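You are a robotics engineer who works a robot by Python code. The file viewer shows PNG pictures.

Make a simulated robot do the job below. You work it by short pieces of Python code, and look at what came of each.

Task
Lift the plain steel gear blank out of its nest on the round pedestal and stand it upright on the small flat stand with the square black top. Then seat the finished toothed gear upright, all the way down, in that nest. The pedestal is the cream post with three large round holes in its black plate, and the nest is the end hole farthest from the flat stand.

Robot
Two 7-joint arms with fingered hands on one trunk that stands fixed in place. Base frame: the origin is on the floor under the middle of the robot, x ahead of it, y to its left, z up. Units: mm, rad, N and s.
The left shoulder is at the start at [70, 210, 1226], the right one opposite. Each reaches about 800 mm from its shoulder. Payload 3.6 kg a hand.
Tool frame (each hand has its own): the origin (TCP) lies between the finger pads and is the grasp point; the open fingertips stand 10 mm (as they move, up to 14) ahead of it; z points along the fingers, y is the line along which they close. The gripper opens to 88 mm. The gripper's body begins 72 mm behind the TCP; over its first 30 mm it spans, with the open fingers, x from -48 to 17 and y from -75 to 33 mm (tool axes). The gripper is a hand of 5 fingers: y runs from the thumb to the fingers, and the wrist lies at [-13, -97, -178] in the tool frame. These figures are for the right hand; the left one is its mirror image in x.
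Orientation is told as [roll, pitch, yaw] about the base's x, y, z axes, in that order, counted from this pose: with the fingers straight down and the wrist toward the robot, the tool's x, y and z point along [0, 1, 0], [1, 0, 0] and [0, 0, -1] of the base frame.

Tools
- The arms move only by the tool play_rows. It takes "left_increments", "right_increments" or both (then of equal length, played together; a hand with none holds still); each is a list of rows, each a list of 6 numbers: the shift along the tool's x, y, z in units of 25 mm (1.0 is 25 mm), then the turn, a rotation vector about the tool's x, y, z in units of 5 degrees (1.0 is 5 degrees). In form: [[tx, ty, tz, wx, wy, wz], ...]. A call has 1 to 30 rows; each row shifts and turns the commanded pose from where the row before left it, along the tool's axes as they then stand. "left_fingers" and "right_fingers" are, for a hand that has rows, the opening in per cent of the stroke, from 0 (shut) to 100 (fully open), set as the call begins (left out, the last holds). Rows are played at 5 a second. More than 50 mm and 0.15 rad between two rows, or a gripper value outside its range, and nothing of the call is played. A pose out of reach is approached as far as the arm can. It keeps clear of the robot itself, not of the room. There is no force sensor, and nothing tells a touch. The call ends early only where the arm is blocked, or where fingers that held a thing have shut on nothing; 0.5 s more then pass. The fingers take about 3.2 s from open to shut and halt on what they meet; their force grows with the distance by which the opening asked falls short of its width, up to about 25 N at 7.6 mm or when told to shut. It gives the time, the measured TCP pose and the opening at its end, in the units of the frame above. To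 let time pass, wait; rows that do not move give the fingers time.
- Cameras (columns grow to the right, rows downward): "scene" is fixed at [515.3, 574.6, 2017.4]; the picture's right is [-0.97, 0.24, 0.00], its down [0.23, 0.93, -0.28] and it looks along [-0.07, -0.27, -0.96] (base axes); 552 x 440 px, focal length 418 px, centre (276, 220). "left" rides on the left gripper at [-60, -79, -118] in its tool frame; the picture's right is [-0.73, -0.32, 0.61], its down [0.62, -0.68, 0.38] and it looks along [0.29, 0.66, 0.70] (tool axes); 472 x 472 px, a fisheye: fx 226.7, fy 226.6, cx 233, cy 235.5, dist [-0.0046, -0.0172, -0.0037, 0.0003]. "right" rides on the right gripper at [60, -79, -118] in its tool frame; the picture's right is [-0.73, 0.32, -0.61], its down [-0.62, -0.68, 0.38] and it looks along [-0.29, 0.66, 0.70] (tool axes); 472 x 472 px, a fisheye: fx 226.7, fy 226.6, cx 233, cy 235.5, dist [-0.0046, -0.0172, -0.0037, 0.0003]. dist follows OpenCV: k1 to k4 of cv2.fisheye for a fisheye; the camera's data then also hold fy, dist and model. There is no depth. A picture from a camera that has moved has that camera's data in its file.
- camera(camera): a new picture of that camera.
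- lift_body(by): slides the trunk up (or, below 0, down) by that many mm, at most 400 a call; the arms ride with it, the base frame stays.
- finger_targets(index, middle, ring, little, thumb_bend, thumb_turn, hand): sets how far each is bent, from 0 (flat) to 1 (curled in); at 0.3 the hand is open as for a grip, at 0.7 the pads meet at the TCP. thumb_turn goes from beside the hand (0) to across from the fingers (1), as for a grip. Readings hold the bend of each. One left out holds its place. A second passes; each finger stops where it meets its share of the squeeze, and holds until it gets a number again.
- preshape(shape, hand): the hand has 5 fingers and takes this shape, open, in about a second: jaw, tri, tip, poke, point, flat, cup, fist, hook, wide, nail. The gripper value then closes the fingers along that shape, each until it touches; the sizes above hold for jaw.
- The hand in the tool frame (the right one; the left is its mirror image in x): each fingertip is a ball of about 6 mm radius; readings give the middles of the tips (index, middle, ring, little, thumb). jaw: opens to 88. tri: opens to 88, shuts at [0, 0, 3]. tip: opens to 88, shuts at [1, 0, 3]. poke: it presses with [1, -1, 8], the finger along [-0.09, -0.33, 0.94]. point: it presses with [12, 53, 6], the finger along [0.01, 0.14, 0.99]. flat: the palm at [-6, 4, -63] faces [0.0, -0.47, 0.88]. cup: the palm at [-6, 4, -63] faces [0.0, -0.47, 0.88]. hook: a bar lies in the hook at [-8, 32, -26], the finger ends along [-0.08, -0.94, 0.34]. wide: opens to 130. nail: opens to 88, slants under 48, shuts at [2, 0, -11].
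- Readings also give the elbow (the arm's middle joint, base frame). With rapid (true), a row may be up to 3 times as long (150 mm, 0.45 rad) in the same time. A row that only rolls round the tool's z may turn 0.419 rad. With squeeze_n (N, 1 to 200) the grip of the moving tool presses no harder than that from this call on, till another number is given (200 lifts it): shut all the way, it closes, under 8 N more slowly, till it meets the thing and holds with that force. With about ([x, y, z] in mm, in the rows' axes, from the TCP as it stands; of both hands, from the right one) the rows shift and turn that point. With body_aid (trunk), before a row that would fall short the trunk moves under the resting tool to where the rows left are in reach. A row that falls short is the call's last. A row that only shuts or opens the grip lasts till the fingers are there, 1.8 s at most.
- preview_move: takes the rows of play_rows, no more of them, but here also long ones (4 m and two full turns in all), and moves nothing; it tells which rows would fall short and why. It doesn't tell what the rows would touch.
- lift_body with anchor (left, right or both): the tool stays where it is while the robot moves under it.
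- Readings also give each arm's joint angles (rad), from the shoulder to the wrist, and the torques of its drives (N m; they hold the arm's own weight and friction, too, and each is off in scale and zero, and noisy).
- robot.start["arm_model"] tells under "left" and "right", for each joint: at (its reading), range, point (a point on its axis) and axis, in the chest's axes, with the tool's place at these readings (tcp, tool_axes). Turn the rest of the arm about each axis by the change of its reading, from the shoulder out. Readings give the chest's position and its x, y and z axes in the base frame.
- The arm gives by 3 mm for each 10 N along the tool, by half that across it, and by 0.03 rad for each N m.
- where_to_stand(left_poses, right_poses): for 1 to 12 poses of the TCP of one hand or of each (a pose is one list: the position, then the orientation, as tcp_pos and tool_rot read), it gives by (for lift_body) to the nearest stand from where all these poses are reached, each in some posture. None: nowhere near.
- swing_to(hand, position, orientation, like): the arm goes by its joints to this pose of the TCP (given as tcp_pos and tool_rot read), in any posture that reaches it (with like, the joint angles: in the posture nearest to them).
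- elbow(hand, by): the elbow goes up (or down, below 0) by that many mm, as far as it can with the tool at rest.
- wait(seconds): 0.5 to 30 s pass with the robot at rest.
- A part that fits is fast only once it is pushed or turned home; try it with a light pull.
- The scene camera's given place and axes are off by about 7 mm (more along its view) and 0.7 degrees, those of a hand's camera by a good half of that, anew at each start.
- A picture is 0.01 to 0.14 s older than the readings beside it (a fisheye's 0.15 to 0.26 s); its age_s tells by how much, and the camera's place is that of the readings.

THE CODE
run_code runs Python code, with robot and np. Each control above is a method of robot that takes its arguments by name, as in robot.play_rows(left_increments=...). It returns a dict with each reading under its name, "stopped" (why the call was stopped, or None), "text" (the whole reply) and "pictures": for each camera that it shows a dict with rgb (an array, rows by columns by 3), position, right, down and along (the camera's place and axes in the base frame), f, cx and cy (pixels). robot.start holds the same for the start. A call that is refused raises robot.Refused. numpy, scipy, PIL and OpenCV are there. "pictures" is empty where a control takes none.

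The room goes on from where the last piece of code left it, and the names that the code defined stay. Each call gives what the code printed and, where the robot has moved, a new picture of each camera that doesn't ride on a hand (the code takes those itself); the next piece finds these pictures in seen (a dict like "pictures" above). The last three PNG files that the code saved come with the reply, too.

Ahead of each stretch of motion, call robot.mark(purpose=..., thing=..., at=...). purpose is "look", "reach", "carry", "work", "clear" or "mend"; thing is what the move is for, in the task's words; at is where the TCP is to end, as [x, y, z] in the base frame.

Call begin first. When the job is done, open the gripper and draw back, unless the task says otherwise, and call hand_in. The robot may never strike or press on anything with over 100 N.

Request:
begin()

```text
The code runs in /workdir/runs/start0.
time_s: 0.0
left_tcp_pos: [400.4, 420.2, 1146.6]
left_tool_rot: [-0.001, 0.0, 0.001]
left_width: 87.7
left_shape: jaw
left_bend: [0.3, 0.3, 0.3, 0.3, 0.3, 0.97]
left_fingertips: [[-4.8, 48.7, 1.8], [8.7, 50.0, 2.7], [23.3, 50.6, 0.0], [35.5, 48.5, -17.0], [0.0, -49.2, 1.2]]
left_joint angles: [0.576, 2.089, -0.531, 2.152, -1.381, 0.812, -2.763]
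left_joint torques: [3.56, 8.92, 5.54, -2.42, -0.12, -0.47, 0.04]
left_elbow: [12.3, 483.6, 1357.1]
right_tcp_pos: [471.2, 57.3, 1155.1]
right_tool_rot: [-0.001, 0.003, -0.001]
right_width: 87.9
right_shape: jaw
right_bend: [0.3, 0.3, 0.3, 0.3, 0.3, 0.97]
right_fingertips: [[5.4, 48.6, 1.8], [-8.7, 50.3, 3.0], [-23.1, 50.3, 0.4], [-36.8, 47.7, -16.8], [-0.4, -49.9, 1.7]]
right_joint angles: [2.091, 0.204, -1.747, 1.841, -1.745, 1.41, -1.48]
right_joint torques: [11.72, 1.56, 5.37, -2.86, -0.57, 0.14, 0.06]
right_elbow: [337.1, -243.3, 1375.4]
trunk travel left (down, up): [-762.0, 178.0]
chest position: [1.3, 2.0, 1226.4]
chest axes: [[1.0, 0.0, -0.002], [0.0, 1.0, -0.0016], [0.002, 0.0016, 1.0]]
at 0 s; pictures: scene
```

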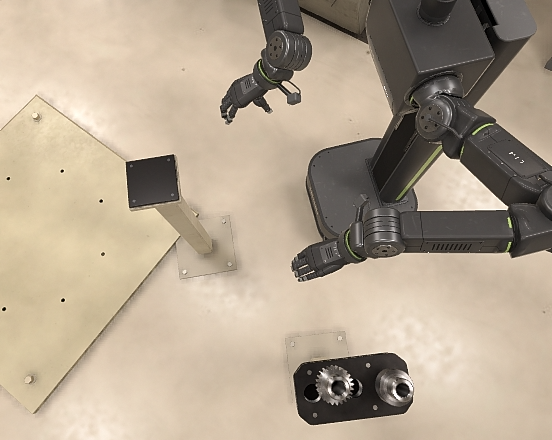

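```python
from PIL import Image
import cv2
print(robot.start.keys())
print(robot.start['arm_model'])
S=robot.start['pictures']['scene']
print({k:v for k,v in S.items() if k!='rgb'})
def crop(p,box,scale,name):
    im=Image.fromarray(p['rgb'] if isinstance(p,dict) else p).crop(box)
    im=im.resize((int(im.width*scale),int(im.height*scale)),Image.BICUBIC); im.save(name)
crop(S,(270,320,430,440),6,'a.png')
L=robot.camera(camera='left')['pictures']['left']
R=robot.camera(camera='right')['pictures']['right']
print({k:v for k,v in L.items() if k!='rgb'})
crop(L,(0,0,472,472),2,'b.png');crop(R,(0,0,472,472),2,'c.png')
```

```text
dict_keys(['stopped', 'text', 'time_s', 'left_tcp_pos', 'left_tool_rot', 'left_width', 'left_shape', 'left_bend', 'left_fingertips', 'left_joint angles', 'left_joint torques', 'left_elbow', 'right_tcp_pos', 'right_tool_rot', 'right_width', 'right_shape', 'right_bend', 'right_fingertips', 'right_joint angles', 'right_joint torques', 'right_elbow', 'trunk travel left (down, up)', 'chest position', 'chest axes', 'pictures', 'arm_model'])
{'left': {'at': [0.57596, 2.08864, -0.53075, 2.15269, -1.38021, 0.81123, -2.76268], 'range': [[-1.15192, 2.96706], [-0.40143, 2.56563], [-2.56563, 2.56563], [0.03491, 2.51327], [-2.86234, 2.86234], [-1.41372, 1.41372], [-3.00197, 3.00197]], 'point': [[67.6, 140.4, 0.5], [67.6, 208.3, 0.6], [42.7, 288.2, 38.9], [12.6, 481.9, 131.2], [110.2, 482.1, 129.7], [298.9, 429.0, 101.6], [332.2, 429.1, 57.7]], 'axis': [[0.0, -1.0, -0.0016], [0.8376, -0.0009, 0.5463], [0.2705, -0.8682, -0.416], [-0.0145, 0.4284, -0.9035], [-0.9528, 0.268, 0.1424], [0.2949, 0.9285, 0.2258], [-0.6042, -0.0019, 0.7968]], 'slides': [False, False, False, False, False, False, False], 'tcp': [396.4, 416.8, -76.0], 'tool_axes': [[0.0001, 1.0, 0.0024], [1.0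, -0.0001, 0.003], [0.003, 0.0024, -1.0]]}, 'right': {'at': [2.09178, 0.2049, -1.74673, 1.84132, -1.7455, 1.41092, -1.48004], 'range': [[-1.15192, 2.96706], [-0.40143, 2.56563], [-2.56563, 2.56563], [0.03491, 2.51327], [-2.86234, 2.86234], [-1.41372, 1.41372], [-3.00197, 3.00197]], 'point': [[67.6, -144.3, 0.0], [67.6, -212.3, -0.1], [145.6, -231.1, 44.9], [335.4, -246.9, 148.4], [363.5, -153.5, 145.0], [368.5, 41.3, 109.6], [401.7, 41.4, 65.8]], 'axis': [[0.0, -1.0, -0.0016], [0.4994, 0.0014, -0.8664], [0.8483, -0.2043, 0.4886], [-0.4608, 0.17, 0.8711], [0.0249, 0.9836, -0.1788], [-0.7936, -0.0893, -0.6019], [0.6042, 0.0017, -0.7968]], 'slides': [False, False, False, False, False, False, False], 'tcp': [465.9, 54.3, -67.9], 'tool_axes': [[0.0001, 1.0, 0.0021], [1.0, -0.0001, 0.003], [0.003, 0.0021, -1.0]]}}
{'position': array([ 515.3,  574.6, 2017.4]), 'right': array([-0.9716,  0.2364,  0.    ]), 'down': array([ 0.2269,  0.9324, -0.2812]), 'along': array([-0.0665, -0.2733, -0.9596]), 'f': 418.2, 'cx': 276.0, 'cy': 220.0, 'age_s': 0.031}
{'position': array([ 322.1,  359.2, 1265.3]), 'right': array([-0.3231, -0.7266, -0.6063]), 'down': array([-0.6816,  0.6231, -0.3834]), 'along': array([ 0.6565,  0.2895, -0.6967]), 'f': 226.7, 'cx': 233.0, 'cy': 235.5, 'fy': 226.6, 'dist': array([-0.0046, -0.0172, -0.0037,  0.0003]), 'model': 'fisheye', 'age_s': 0.205}
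at 0 s; pictures: a.png, b.png, c.png
```

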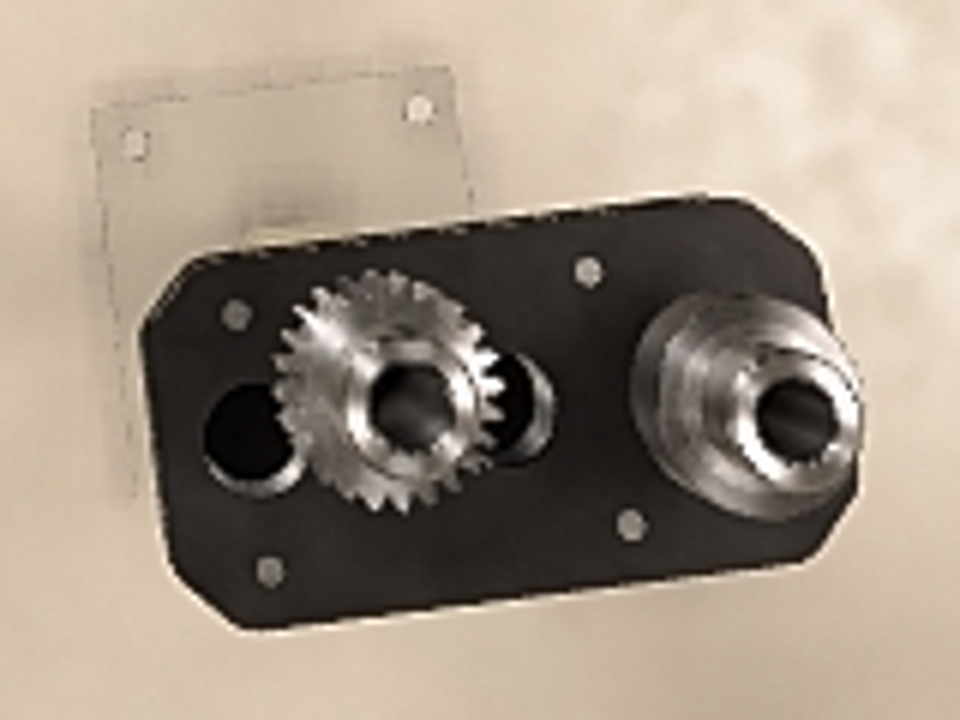

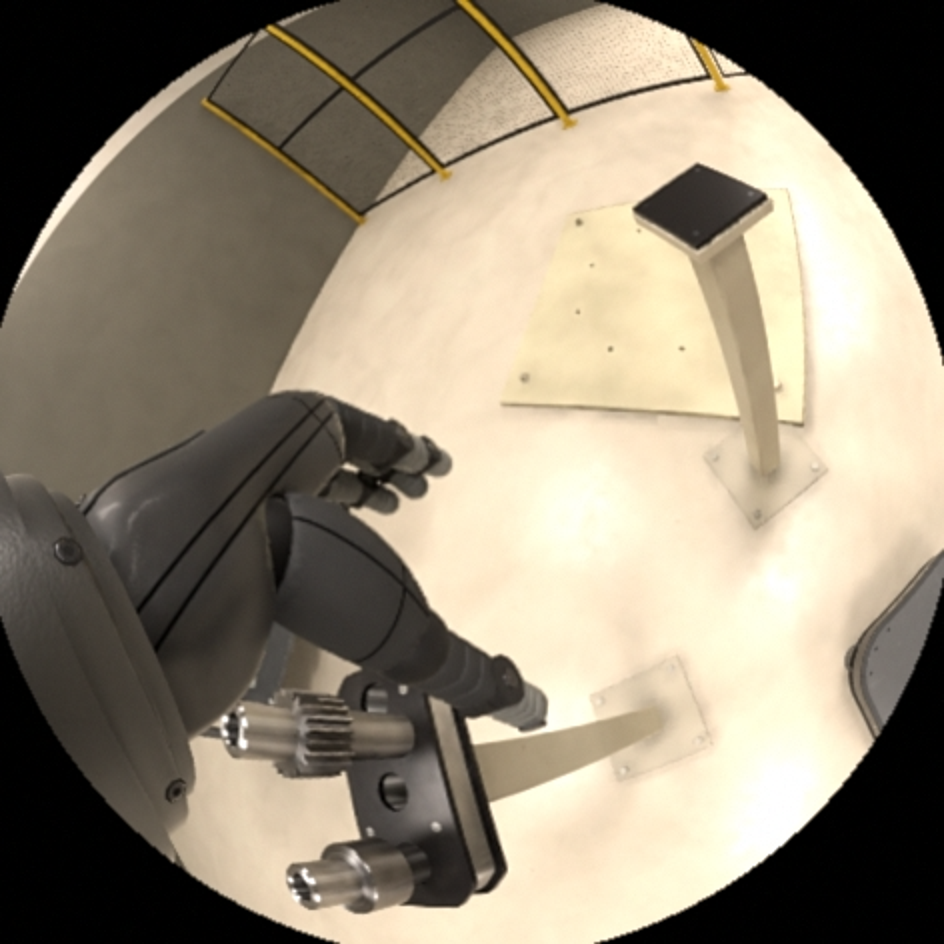

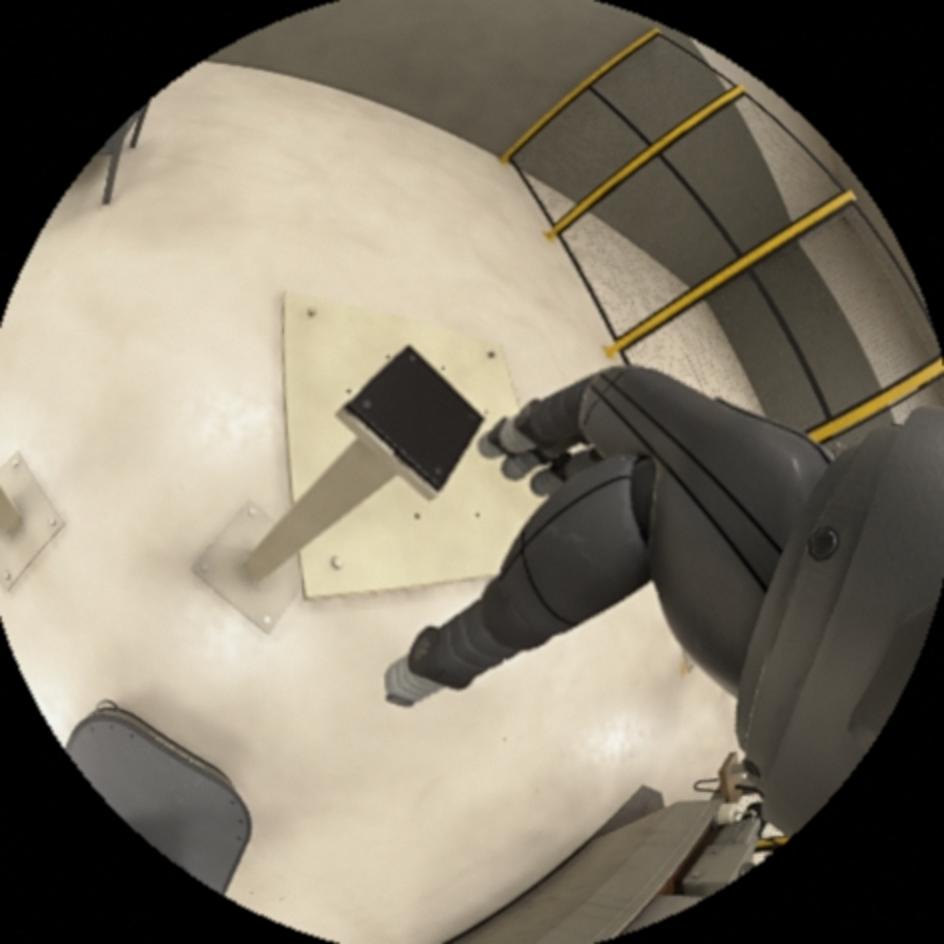

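```python
def avg(cam,n=8):
    ps=[robot.camera(camera=cam)['pictures'][cam] for _ in range(n)]
    p=dict(ps[-1]); p['rgb']=np.mean([q['rgb'].astype(float) for q in ps],0).round().astype(np.uint8); return p
S0=avg('scene');L0=avg('left');R0=avg('right')
print(np.abs(S0['rgb'].astype(int)-S['rgb']).mean())
crop(L0,(95,320,265,470),6,'a.png')
crop(S0,(280,335,425,435),7,'b.png')
crop(S0,(110,140,250,290),6,'c.png')
```

```text
0.6163523825208608
at 0 s; pictures: a.png, b.png, c.png
```

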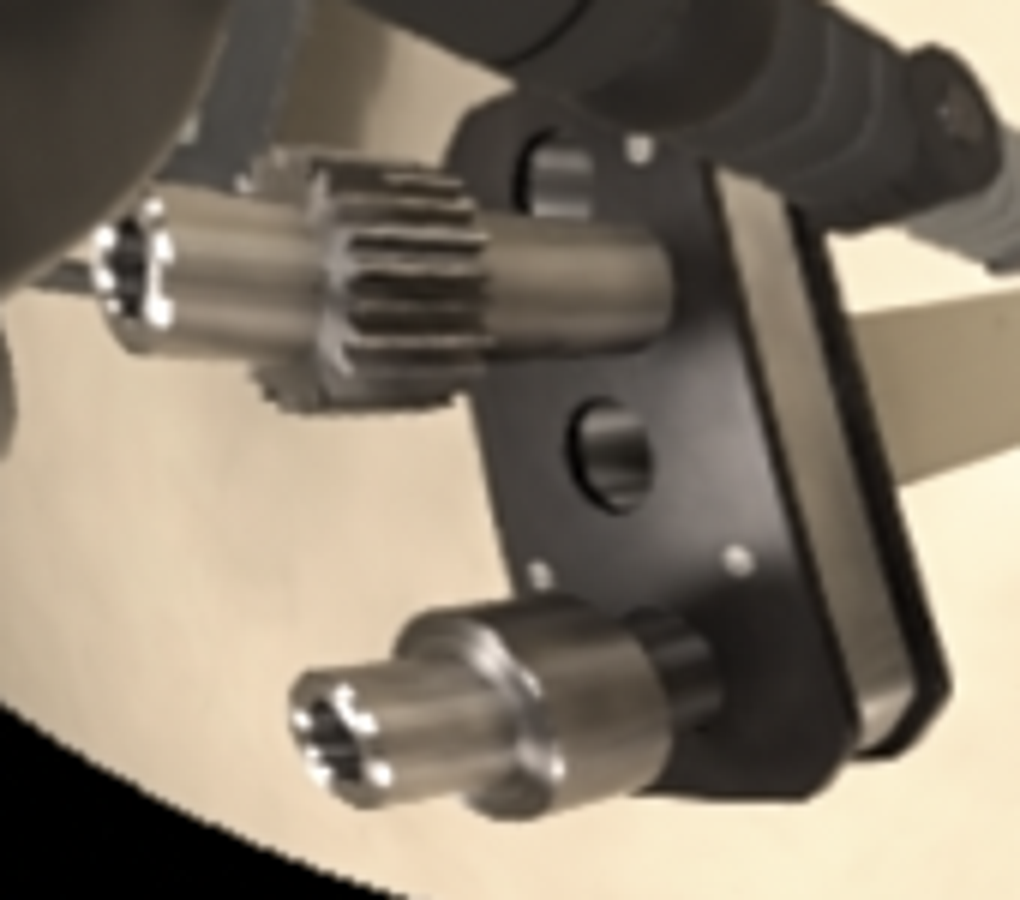

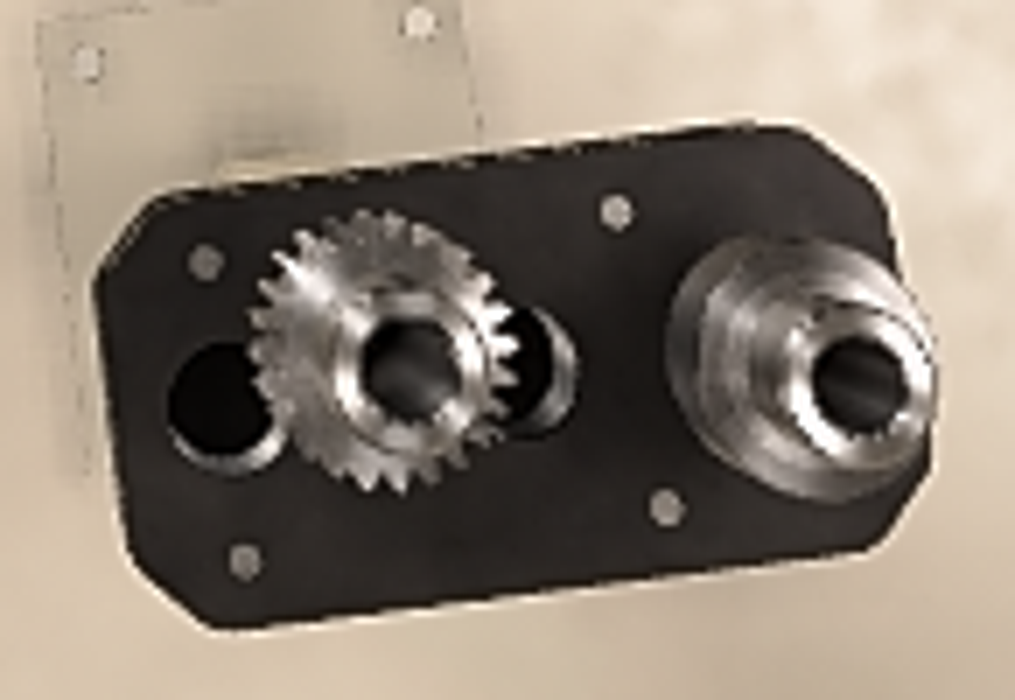

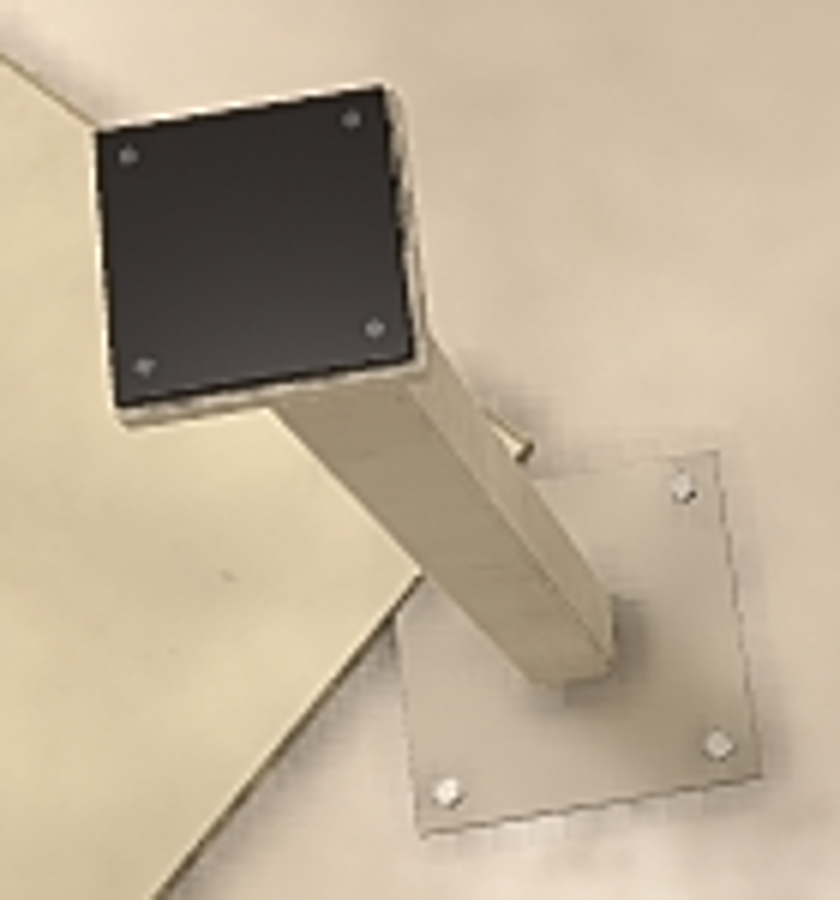

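```python
from scipy.spatial.transform import Rotation as Rot
from scipy.optimize import least_squares
def Rm(p):
    M=np.stack([p['right'],p['down'],p['along']],1).astype(float)
    u,s,vt=np.linalg.svd(M); return u@vt
def ray(p,u,v):
    x=(u-p['cx'])/p['f']; y=(v-p['cy'])/p.get('fy',p['f'])
    if p.get('model')=='fisheye':
        td=np.hypot(x,y); k=p['dist']; t=td
        for _ in range(20):
            f=t*(1+k[0]*t**2+k[1]*t**4+k[2]*t**6+k[3]*t**8)-td
            df=1+3*k[0]*t**2+5*k[1]*t**4+7*k[2]*t**6+9*k[3]*t**8
            t-=f/df
        d=np.array([x/td*np.sin(t),y/td*np.sin(t),np.cos(t)])
    else:
        d=np.array([x,y,1.]); d/=np.linalg.norm(d)
    return Rm(p)@d
def proj(p,X):
    X=np.atleast_2d(np.asarray(X,float)); c=(X-p['position'])@Rm(p)
    if p.get('model')=='fisheye':
        r=np.hypot(c[:,0],c[:,1]); t=np.arctan2(r,c[:,2]); k=p['dist']
        td=t*(1+k[0]*t**2+k[1]*t**4+k[2]*t**6+k[3]*t**8)
        x=c[:,0]/r*td; y=c[:,1]/r*td
    else: x=c[:,0]/c[:,2]; y=c[:,1]/c[:,2]
    return np.stack([p['cx']+p['f']*x,p['cy']+p.get('fy',p['f'])*y],1)
def tri(obs):
    A=np.zeros((3,3));b=np.zeros(3)
    for p,(u,v) in obs:
        d=ray(p,u,v); P=np.eye(3)-np.outer(d,d); A+=P; b+=P@p['position']
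    X=np.linalg.solve(A,b)
    return X,[np.round(proj(p,X)[0]-uv,1) for p,uv in obs]
def onz(p,u,v,z):
    d=ray(p,u,v); return p['position']+d*(z-p['position'][2])/d[2]
def cen(p,u,v,r=3,sign=1):
    g=p['rgb'].astype(float).mean(2)*sign
    for _ in range(3):
        iu,iv=int(round(u)),int(round(v))
        w=g[iv-r:iv+r+1,iu-r:iu+r+1]
        bg=np.median(np.r_[w[0],w[-1],w[:,0],w[:,-1]])
        w=np.clip(w-bg-0.2*(w.max()-bg),0,None)
        yy,xx=np.mgrid[iv-r:iv+r+1,iu-r:iu+r+1]
        u,v=(w*xx).sum()/w.sum(),(w*yy).sum()/w.sum()
    return np.array([u,v])
def uc(box,s,X,Y): return (box[0]+X/s-0.5,box[1]+Y/s-0.5)
bl=(95,320);bs=(280,335)
np.set_printoptions(precision=2,suppress=True,linewidth=150)
F={}
for n,s,l in [('p1',(206,262),(639,149)),('p2',(617,212),(738,560)),('p3',(667,507),(540,575))]:
    a=cen(S0,*uc(bs,7,*s),r=4); b=cen(L0,*uc(bl,6,*l),r=4); F[n]={'S':a,'L':b}
    print(n,a,b,tri([(S0,a),(L0,b)]))
print('geartop',tri([(S0,uc(bs,7,410,370)),(L0,uc(bl,6,130,268))]))
print('blanktop',tri([(S0,uc(bs,7,860,385)),(L0,uc(bl,6,336,738))]))
crop(L0,(240,70,420,270),5,'a.png')
crop(R0,(90,140,270,320),5,'b.png')
crop(L0,(280,310,380,410),8,'c.png')
```

```text
p1 [308.9  372.03] [201.13 344.32] (array([458.46, 657.48, 939.43]), [array([-2.1, -0.7]), array([-0.4,  2.5])])
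p2 [367.57 364.75] [217.61 411.65] (array([316.21, 676.8 , 934.2 ]), [array([-2.8,  0. ]), array([0.1, 3.1])])
p3 [374.7 407.2] [184.18 415.57] (array([326.38, 772.72, 935.99]), [array([-2.,  0.]), array([0. , 1.9])])
geartop (array([ 418.3 ,  686.89, 1111.88]), [array([-2.3, -0.3]), array([-0.4,  2.7])])
blanktop (array([ 281.14,  731.11, 1060.82]), [array([-2.2,  0.4]), array([0.2, 2.2])])
at 0 s; pictures: a.png, b.png, c.png
```

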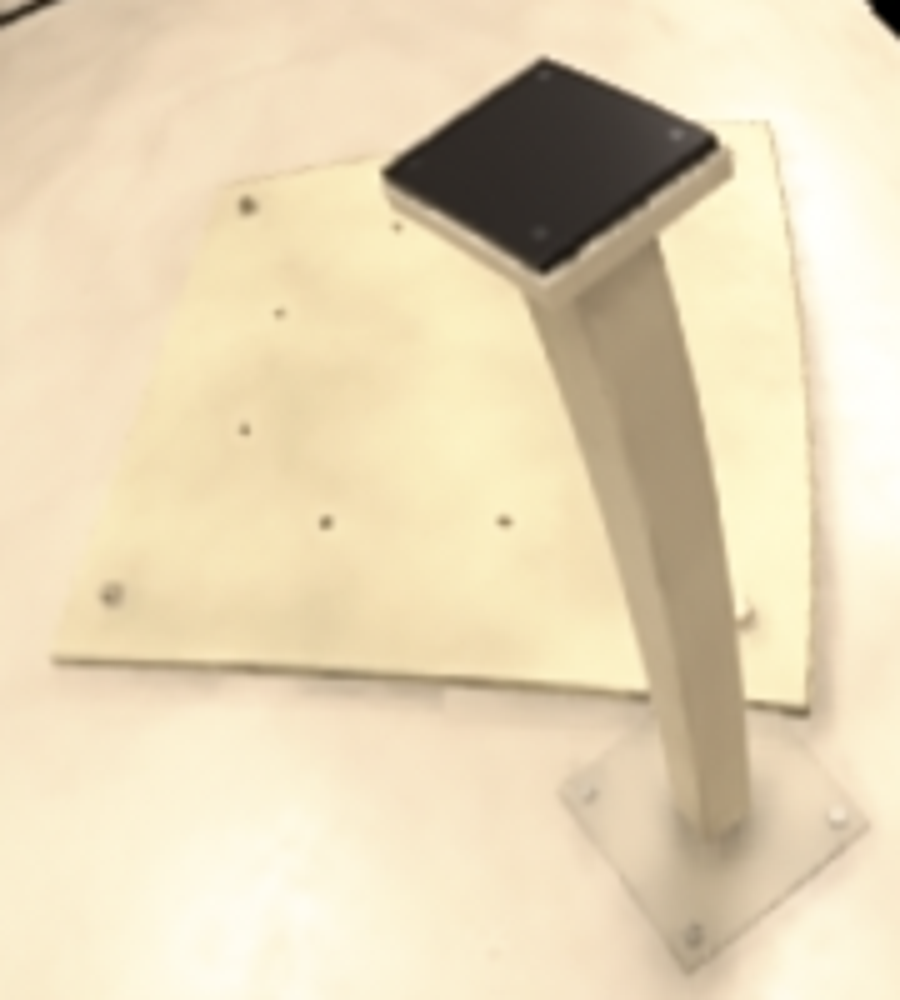

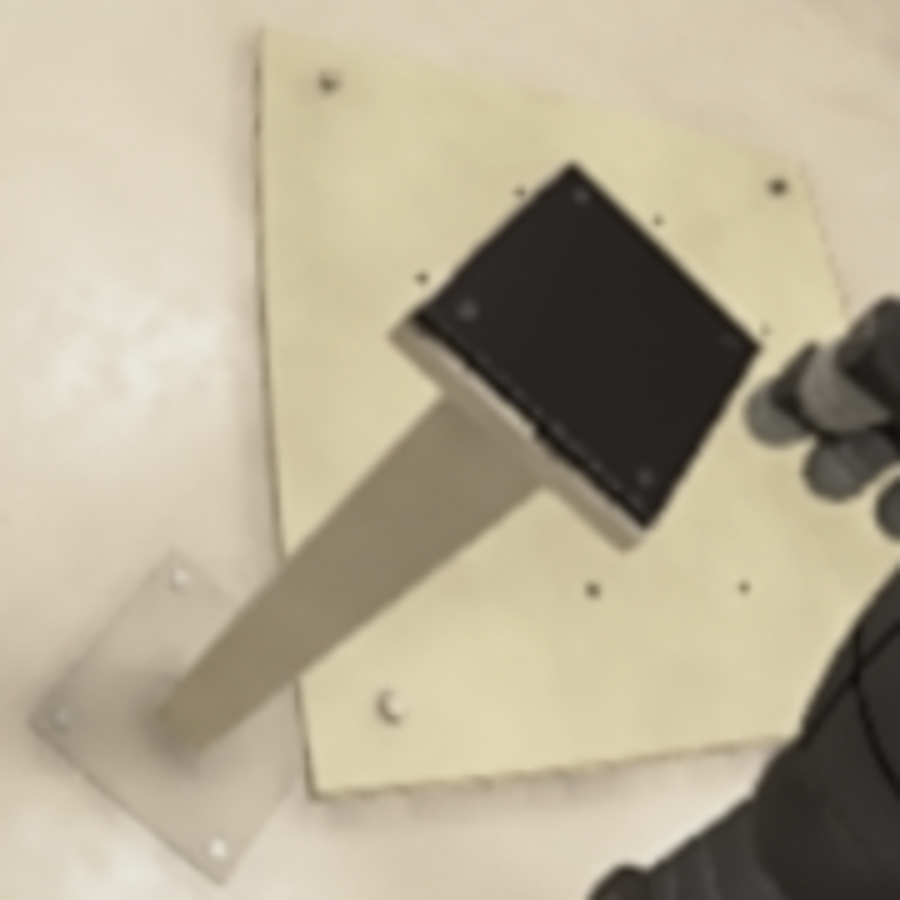

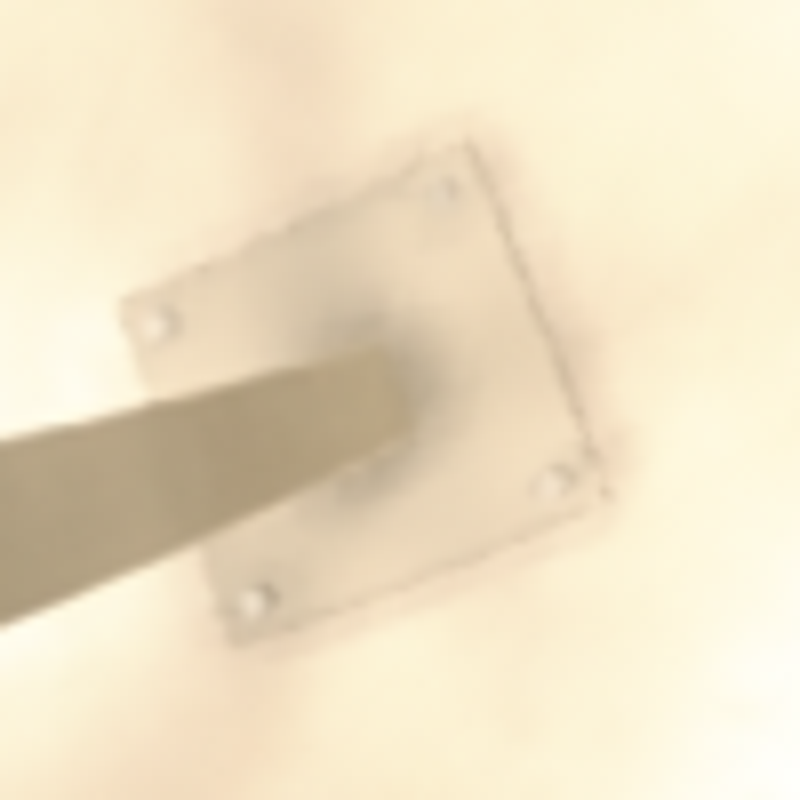

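```python
PIC={'S0':(S0,'S'),'L0':(L0,'L'),'R0':(R0,'R')}
OBS=[] # (pic, name, uv, sigma)
def add(pic,name,uv,sig=0.4,r=0,sign=1):
    uv0=np.array(uv,float)
    if r: 
        uv=cen(PIC[pic][0],*uv,r=r,sign=sign)
        if np.linalg.norm(uv-uv0)>0.8: print('moved',pic,name,uv-uv0); uv=uv0
    OBS.append((pic,name,np.array(uv,float),sig))
b=(280,335)
for n,s in dict(p1=(206,262),p2=(617,212),p3=(667,507),p4=(245,561)).items(): add('S0',n,uc(b,7,*s),0.25,4)
for n,s in dict(gA=(88,63),gB=(419,21)).items(): add('S0',n,uc(b,7,*s),0.7)
for n,s in dict(p1=(639,149),p2=(738,560),p3=(540,575)).items(): add('L0',n,uc((95,320),6,*s),0.35)
for n,s in dict(gA=(438,190),gB=(555,480)).items(): add('L0',n,uc((280,310),8,*s),0.8)
b=(110,140)
for n,s in dict(sA=(128,155),sB=(351,119),sC=(375,328),sD=(145,366)).items(): add('S0',n,uc(b,6,*s),0.25,3)
for n,s in dict(fB=(683,488),fC=(718,744),fD=(448,792)).items(): add('S0',n,uc(b,6,*s),0.7)
b=(240,70)
for n,s in dict(sA=(545,75),sB=(677,133),sC=(540,232)).items(): add('L0',n,uc(b,5,*s),0.35)
for n,s in dict(fB=(838,817),fC=(694,937),fD=(587,795),b2=(112,594),b3=(247,205)).items(): add('L0',n,uc(b,5,*s),0.8)
for n,s in dict(h2=(504,521),h3=(326,522),h4=(244,429),h5=(280,313),h6=(397,227)).items(): add('L0',n,uc(b,5,*s),0.25,3,-1)
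b=(90,140)
for n,s in dict(sC=(467,310),sD=(581,195),sB=(646,476)).items(): add('R0',n,uc(b,5,*s),0.35)
for n,s in dict(fB=(217,848),fC=(60,716),fD=(180,577),b2=(328,82),b3=(778,187)).items(): add('R0',n,uc(b,5,*s),0.8)
for n,s in dict(h1=(593,590),h0=(744,587),h3=(421,277),h4=(520,191),h5=(658,219),h6=(766,329)).items(): add('R0',n,uc(b,5,*s),0.3,2,-1)
for n,s in dict(h0=(62,171),h1=(101,201),h2=(103,254),h3=(63,300),h4=(4,309)).items(): add('S0',n,cen(S0,*s,3,-1),0.25,3,-1)
add('S0','b2',(28,379.5),1.0)
LEVEL=[['p1','p2','p3','p4'],['sA','sB','sC','sD'],['h0','h1','h2','h3','h4','h5','h6'],['fB','fC','fD','gA','gB']]
def corr(p,c):
    q=dict(p); M=Rm(p); q['position']=p['position']+M@c[:3]; M2=M@Rot.from_rotvec(c[3:]).as_matrix()
    q['right'],q['down'],q['along']=M2.T; return q
KNOWN=[] # (pic, X, uv, sig)
def BA(verbose=True):
    global CAL,PTS,CP
    names=sorted({o[1] for o in OBS}); pn=list(PIC)
    X0=[]
    for n in names:
        ob=[(PIC[o[0]][0],o[2]) for o in OBS if o[1]==n]
        X0.append(tri(ob)[0] if len(ob)>1 else onz(ob[0][0],*ob[0][1],936))
    hp=[k for k in pn if PIC[k][1]!='S']
    def unpack(x):
        cal={k:x[6*i:6*i+6] for i,k in enumerate('SLR')}
        ind={k:x[18+6*i:24+6*i] for i,k in enumerate(hp)}
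        P=dict(zip(names,x[18+6*len(hp):].reshape(-1,3)))
        cp={k:corr(PIC[k][0],cal[PIC[k][1]]+ind.get(k,0)) for k in pn}
        return cal,ind,P,cp
    def res(x):
        cal,ind,P,cp=unpack(x); r=[]
        for pic,n,uv,s in OBS: r+=list((proj(cp[pic],P[n])[0]-uv)/s)
        for pic,X,uv,s in KNOWN: r+=list((proj(cp[pic],X)[0]-uv)/s)
        r+=list(cal['S']/[4,4,8,.007,.007,.007])
        for k in 'LR': r+=list(cal[k]/[2.3,2.3,3.5,.0042,.0042,.0042])
        for k in hp: r+=list(ind[k]/[.4,.4,.4,.0015,.0015,.0015])
        for g in LEVEL:
            z=np.array([P[n][2] for n in g if n in P]); r+=list((z-z.mean())/0.2)
        r.append((np.mean([P[n][2] for n in LEVEL[3]])-15)/8)
        return np.array(r)
    x0=np.r_[np.zeros(18+6*len(hp)),np.ravel(X0)]
    sc=np.r_[np.tile([1,1,1,.002,.002,.002],3+len(hp)),np.ones(3*len(names))]
    s=least_squares(res,x0,x_scale=sc,loss='soft_l1',f_scale=2)
    CAL,ind,PTS,CP=unpack(s.x)
    C=np.linalg.inv(s.jac.T@s.jac); sd=np.sqrt(np.diag(C))[18+6*len(hp):].reshape(-1,3)
    if verbose:
        for k in CAL: print(k,CAL[k][:3],np.degrees(CAL[k][3:]))
        for n,d in zip(names,sd): print(n,PTS[n],d)
    r=res(s.x); print('rms',np.sqrt(np.mean(r[:2*len(OBS)]**2)))
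    for i,o in enumerate(OBS):
        if np.abs(r[2*i:2*i+2]).max()>2.2: print('out',o[:2],r[2*i:2*i+2]*o[3])
BA()
st=robot.start
R00=np.array([[0,1,0],[1,0,0],[0,0,-1.]]).T
def TR(rot): return Rot.from_euler('xyz',rot).as_matrix()@R00
def overlay(p,box,scale,name,pts=(),lines=(),gamma=1.0):
    im=Image.fromarray((255*(p['rgb']/255.)**gamma).astype(np.uint8)).crop(box); im=np.array(im.resize((int(im.width*scale),int(im.height*scale)),Image.BICUBIC))
    f=lambda X:((proj(p,X)+0.5-np.array(box[:2]))*scale)
    for X in pts:
        u=f(X)[0]; cv2.drawMarker(im,(int(u[0]),int(u[1])),(255,0,0),cv2.MARKER_CROSS,10,1)
    for l in lines: cv2.polylines(im,[(f(l)*16).astype(np.int32)],False,(0,255,0),1,cv2.LINE_AA,4)
    Image.fromarray(im).save(name)
def tips(r,h='left'): return np.array(r[h+'_tcp_pos'])+np.array(r[h+'_fingertips'])@TR(r[h+'_tool_rot']).T
overlay(CP['S0'],(280,220,380,300),9,'a.png',tips(st))
overlay(CP['S0'],(205,60,305,140),9,'b.png',tips(st,'right'))
overlay(CP['L0'],(140,190,320,380),5,'c.png',tips(st))
```

```text
moved L0 h6 [ 3.98 -6.46]
moved R0 h4 [3.55 3.3 ]
moved R0 h5 [-2.61  3.23]
moved R0 h6 [-3.86  3.33]
S [-0.54 -3.32 -5.68] [-0.1  -0.75 -0.07]
L [-0.3   0.21  3.8 ] [-0.05  0.12 -0.03]
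R [-0.37  0.55 -1.39] [-0.09 -0.06 -0.03]
b2 [1660.33  468.28   32.97] [14.76  6.32 17.11]
b3 [2235.12 -239.11   57.79] [97.62 26.07 63.5 ]
fB [661.4  -58.96  17.65] [5.24 5.12 7.51]
fC [675.25 161.79  17.65] [5.22 4.69 7.51]
fD [895.63 148.12  17.65] [5.94 4.91 7.51]
gA [471.38 591.63  17.65] [5.26 5.08 7.51]
gB [251.58 615.89  17.65] [5.23 5.12 7.51]
h0 [1418.68 -514.62   35.37] [ 9.75  8.36 10.73]
h1 [1241.52 -302.92   35.37] [ 8.3   6.81 10.73]
h2 [1264.8   -28.63   35.37] [ 8.26  5.49 10.72]
h3 [1475.6   148.86   35.37] [ 9.69  5.19 10.72]
h4 [1750.47  125.09   35.37] [11.81  5.76 10.72]
h5 [1930.37  -84.65   35.37] [14.04  7.03 10.73]
h6 [1907.47 -359.91   35.37] [13.94  8.46 10.73]
p1 [466.3  658.23 932.62] [2.82 3.48 3.85]
p2 [321.85 675.   932.6 ] [2.73 3.6  3.86]
p3 [333.08 771.13 932.58] [2.85 4.21 3.86]
p4 [477.69 753.79 932.6 ] [2.97 4.06 3.86]
sA [828.65 -13.45 893.36] [4.34 3.16 3.58]
sB [718.92  -6.54 893.39] [3.71 2.94 3.58]
sC [725.72 104.1  893.38] [3.67 2.52 3.57]
sD [835.88  96.88 893.36] [4.3  2.7  3.58]
rms 0.3250815122171314
at 0 s; pictures: a.png, b.png, c.png
```

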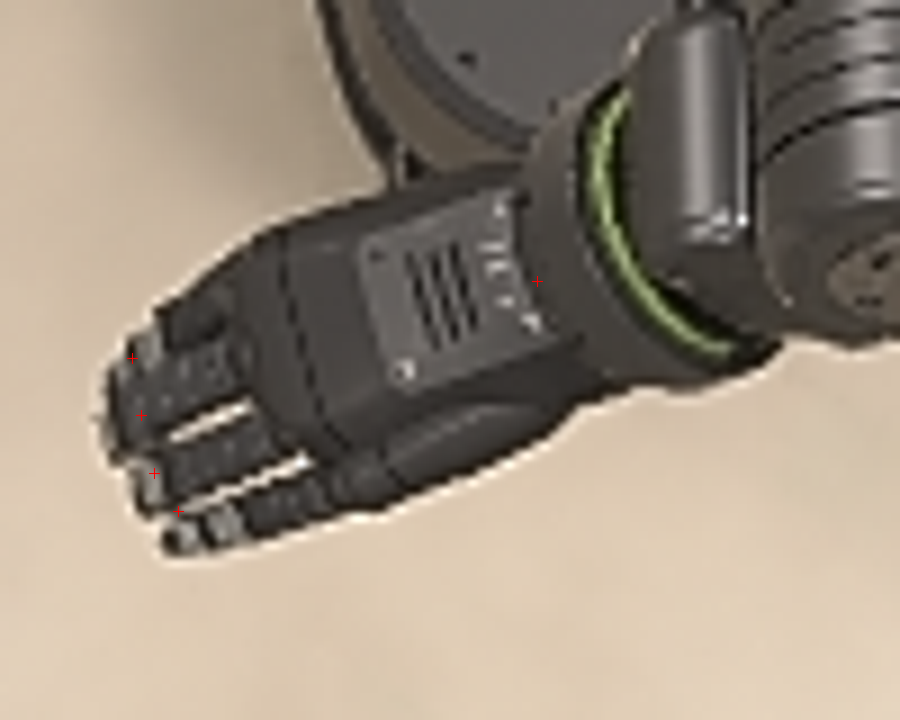

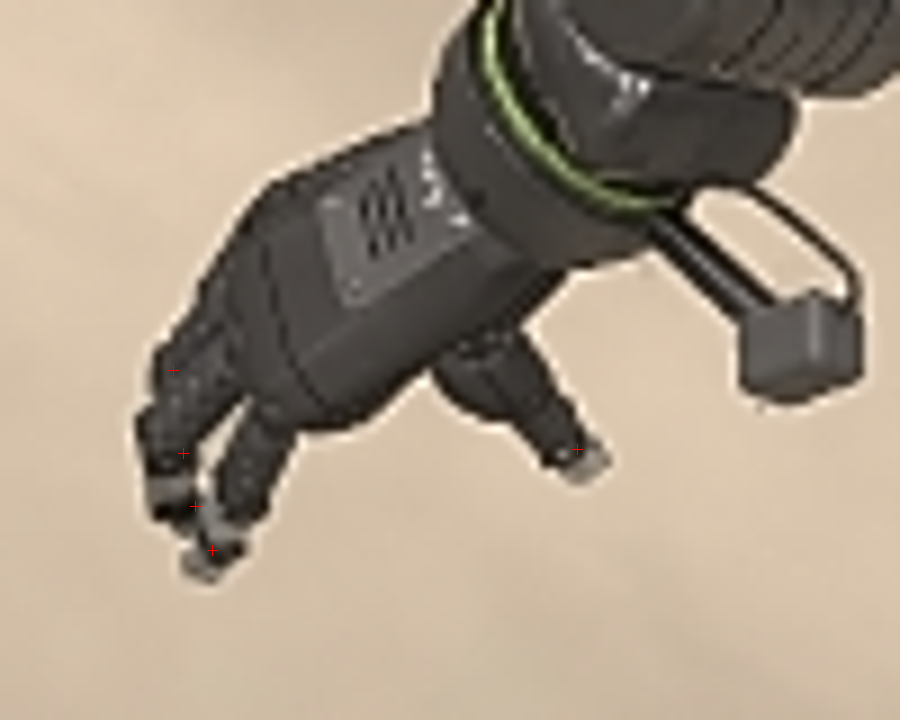

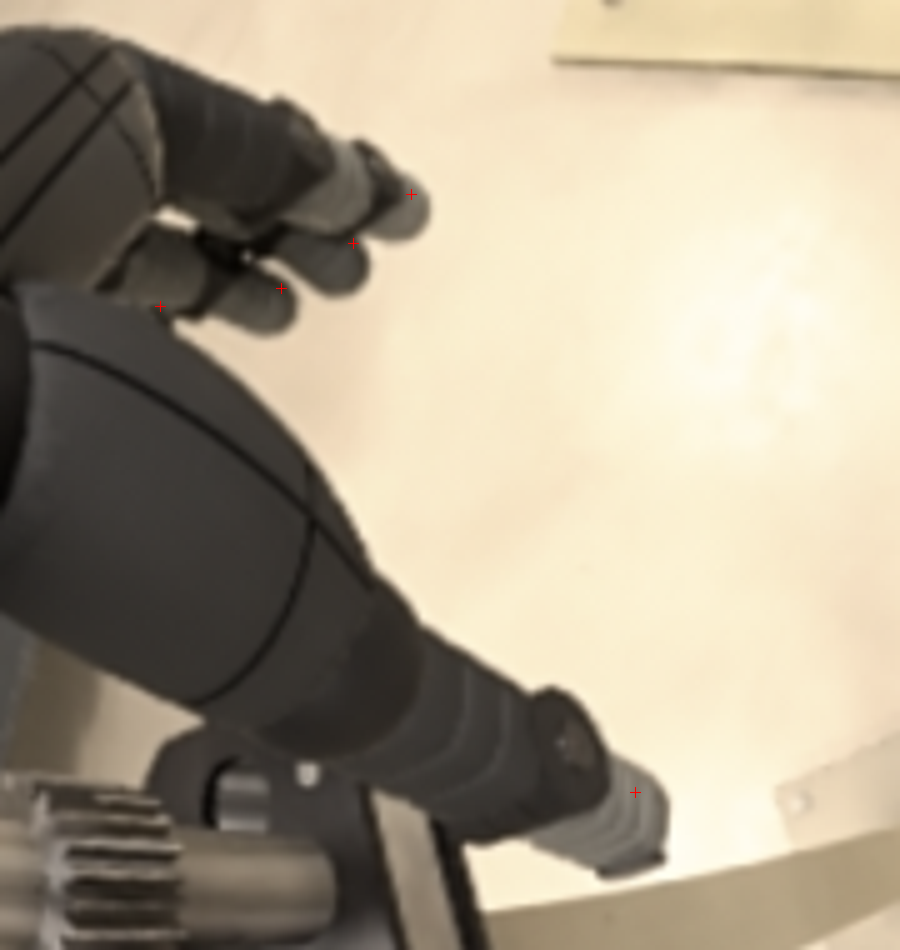

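```python
overlay(CP['R0'],(170,190,350,380),5,'a.png',tips(st,'right'))
T=tips(st)
KNOWN.clear()
for i,s in enumerate([(397,207),(336,263),(263,302)]): KNOWN.append(('L0',T[i],np.array(uc((140,190),5,*s)),1.0))
BA()
s,l=CP['S0'],CP['L0']
GT,e=tri([(s,uc(bs,7,410,370)),(l,uc(bl,6,130,268))]);print('geartop',GT,e)
BT,e=tri([(s,uc(bs,7,860,385)),(l,uc(bl,6,336,738))]);print('blanktop',BT,e)
zp=PTS['p1'][2]-1
def circ(c,r,n=48): 
    t=np.linspace(0,2*np.pi,n+1); return np.array(c)+r*np.stack([np.cos(t),np.sin(t),0*t],1)
h2=onz(l,*uc(bl,6,610,455),zp); h1=onz(s,*uc(bs,7,232,407),zp); print(h1,h2,onz(s,*uc(bs,7,512,370),zp))
lines=[circ(GT,22),circ([*GT[:2],zp],22),circ(GT-[0,0,55],45),circ(GT-[0,0,105],45),circ(BT,22),circ(BT-[0,0,55],41),circ(BT-[0,0,105],41),circ([*BT[:2],zp],23),circ(h1,23),circ(h2,23)]
overlay(l,(95,320,265,470),6,'b.png',lines=lines)
overlay(s,(280,335,425,435),7,'c.png',lines=lines)
```

```text
S [-1.72 -3.83 -1.33] [-0.05 -0.8  -0.01]
L [ 1.93 -1.88  5.57] [ 0.    0.16 -0.05]
R [0.33 0.99 0.  ] [-0.13  0.01 -0.04]
b2 [1660.    463.37   34.15] [14.58  5.66 16.86]
b3 [2237.17 -244.04   57.39] [98.01 26.18 63.63]
fB [662.83 -62.37  17.93] [4.97 4.75 7.48]
fC [676.78 158.11  17.93] [4.9  4.21 7.48]
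fD [896.86 144.29  17.93] [5.64 4.4  7.48]
gA [473.68 587.2   17.93] [4.81 4.36 7.48]
gB [254.37 611.55  17.93] [4.71 4.43 7.48]
h0 [1418.61 -517.94   36.65] [ 9.63  8.14 10.4 ]
h1 [1241.72 -306.25   36.65] [ 8.17  6.55 10.4 ]
h2 [1265.08  -32.36   36.65] [ 8.1  5.1 10.4]
h3 [1475.52  144.69   36.65] [ 9.5   4.65 10.4 ]
h4 [1749.98  120.71   36.65] [11.59  5.22 10.4 ]
h5 [1929.88  -88.79   36.65] [13.83  6.66 10.4 ]
h6 [1907.26 -363.85   36.65] [13.77  8.19 10.4 ]
p1 [468.12 654.79 931.01] [2.45 2.77 3.3 ]
p2 [323.99 671.61 930.99] [2.17 2.93 3.3 ]
p3 [335.26 767.47 930.96] [2.28 3.53 3.3 ]
p4 [479.48 750.11 930.99] [2.62 3.33 3.3 ]
sA [828.95 -15.47 893.28] [4.25 2.91 3.2 ]
sB [719.5   -8.47 893.31] [3.63 2.69 3.2 ]
sC [726.29 101.96 893.3 ] [3.57 2.18 3.2 ]
sD [836.24  94.67 893.29] [4.21 2.38 3.2 ]
rms 0.327288311934171
geartop [ 426.1   683.08 1106.21] [array([-0.2, -0. ]), array([-0. ,  0.3])]
blanktop [ 289.41  725.07 1056.88] [array([-0.4,  0.1]), array([0. , 0.4])]
[471.25 702.17 930.01] [372.32 712.15 930.01] [373.91 713.05 930.01]
at 0 s; pictures: a.png, b.png, c.png
```

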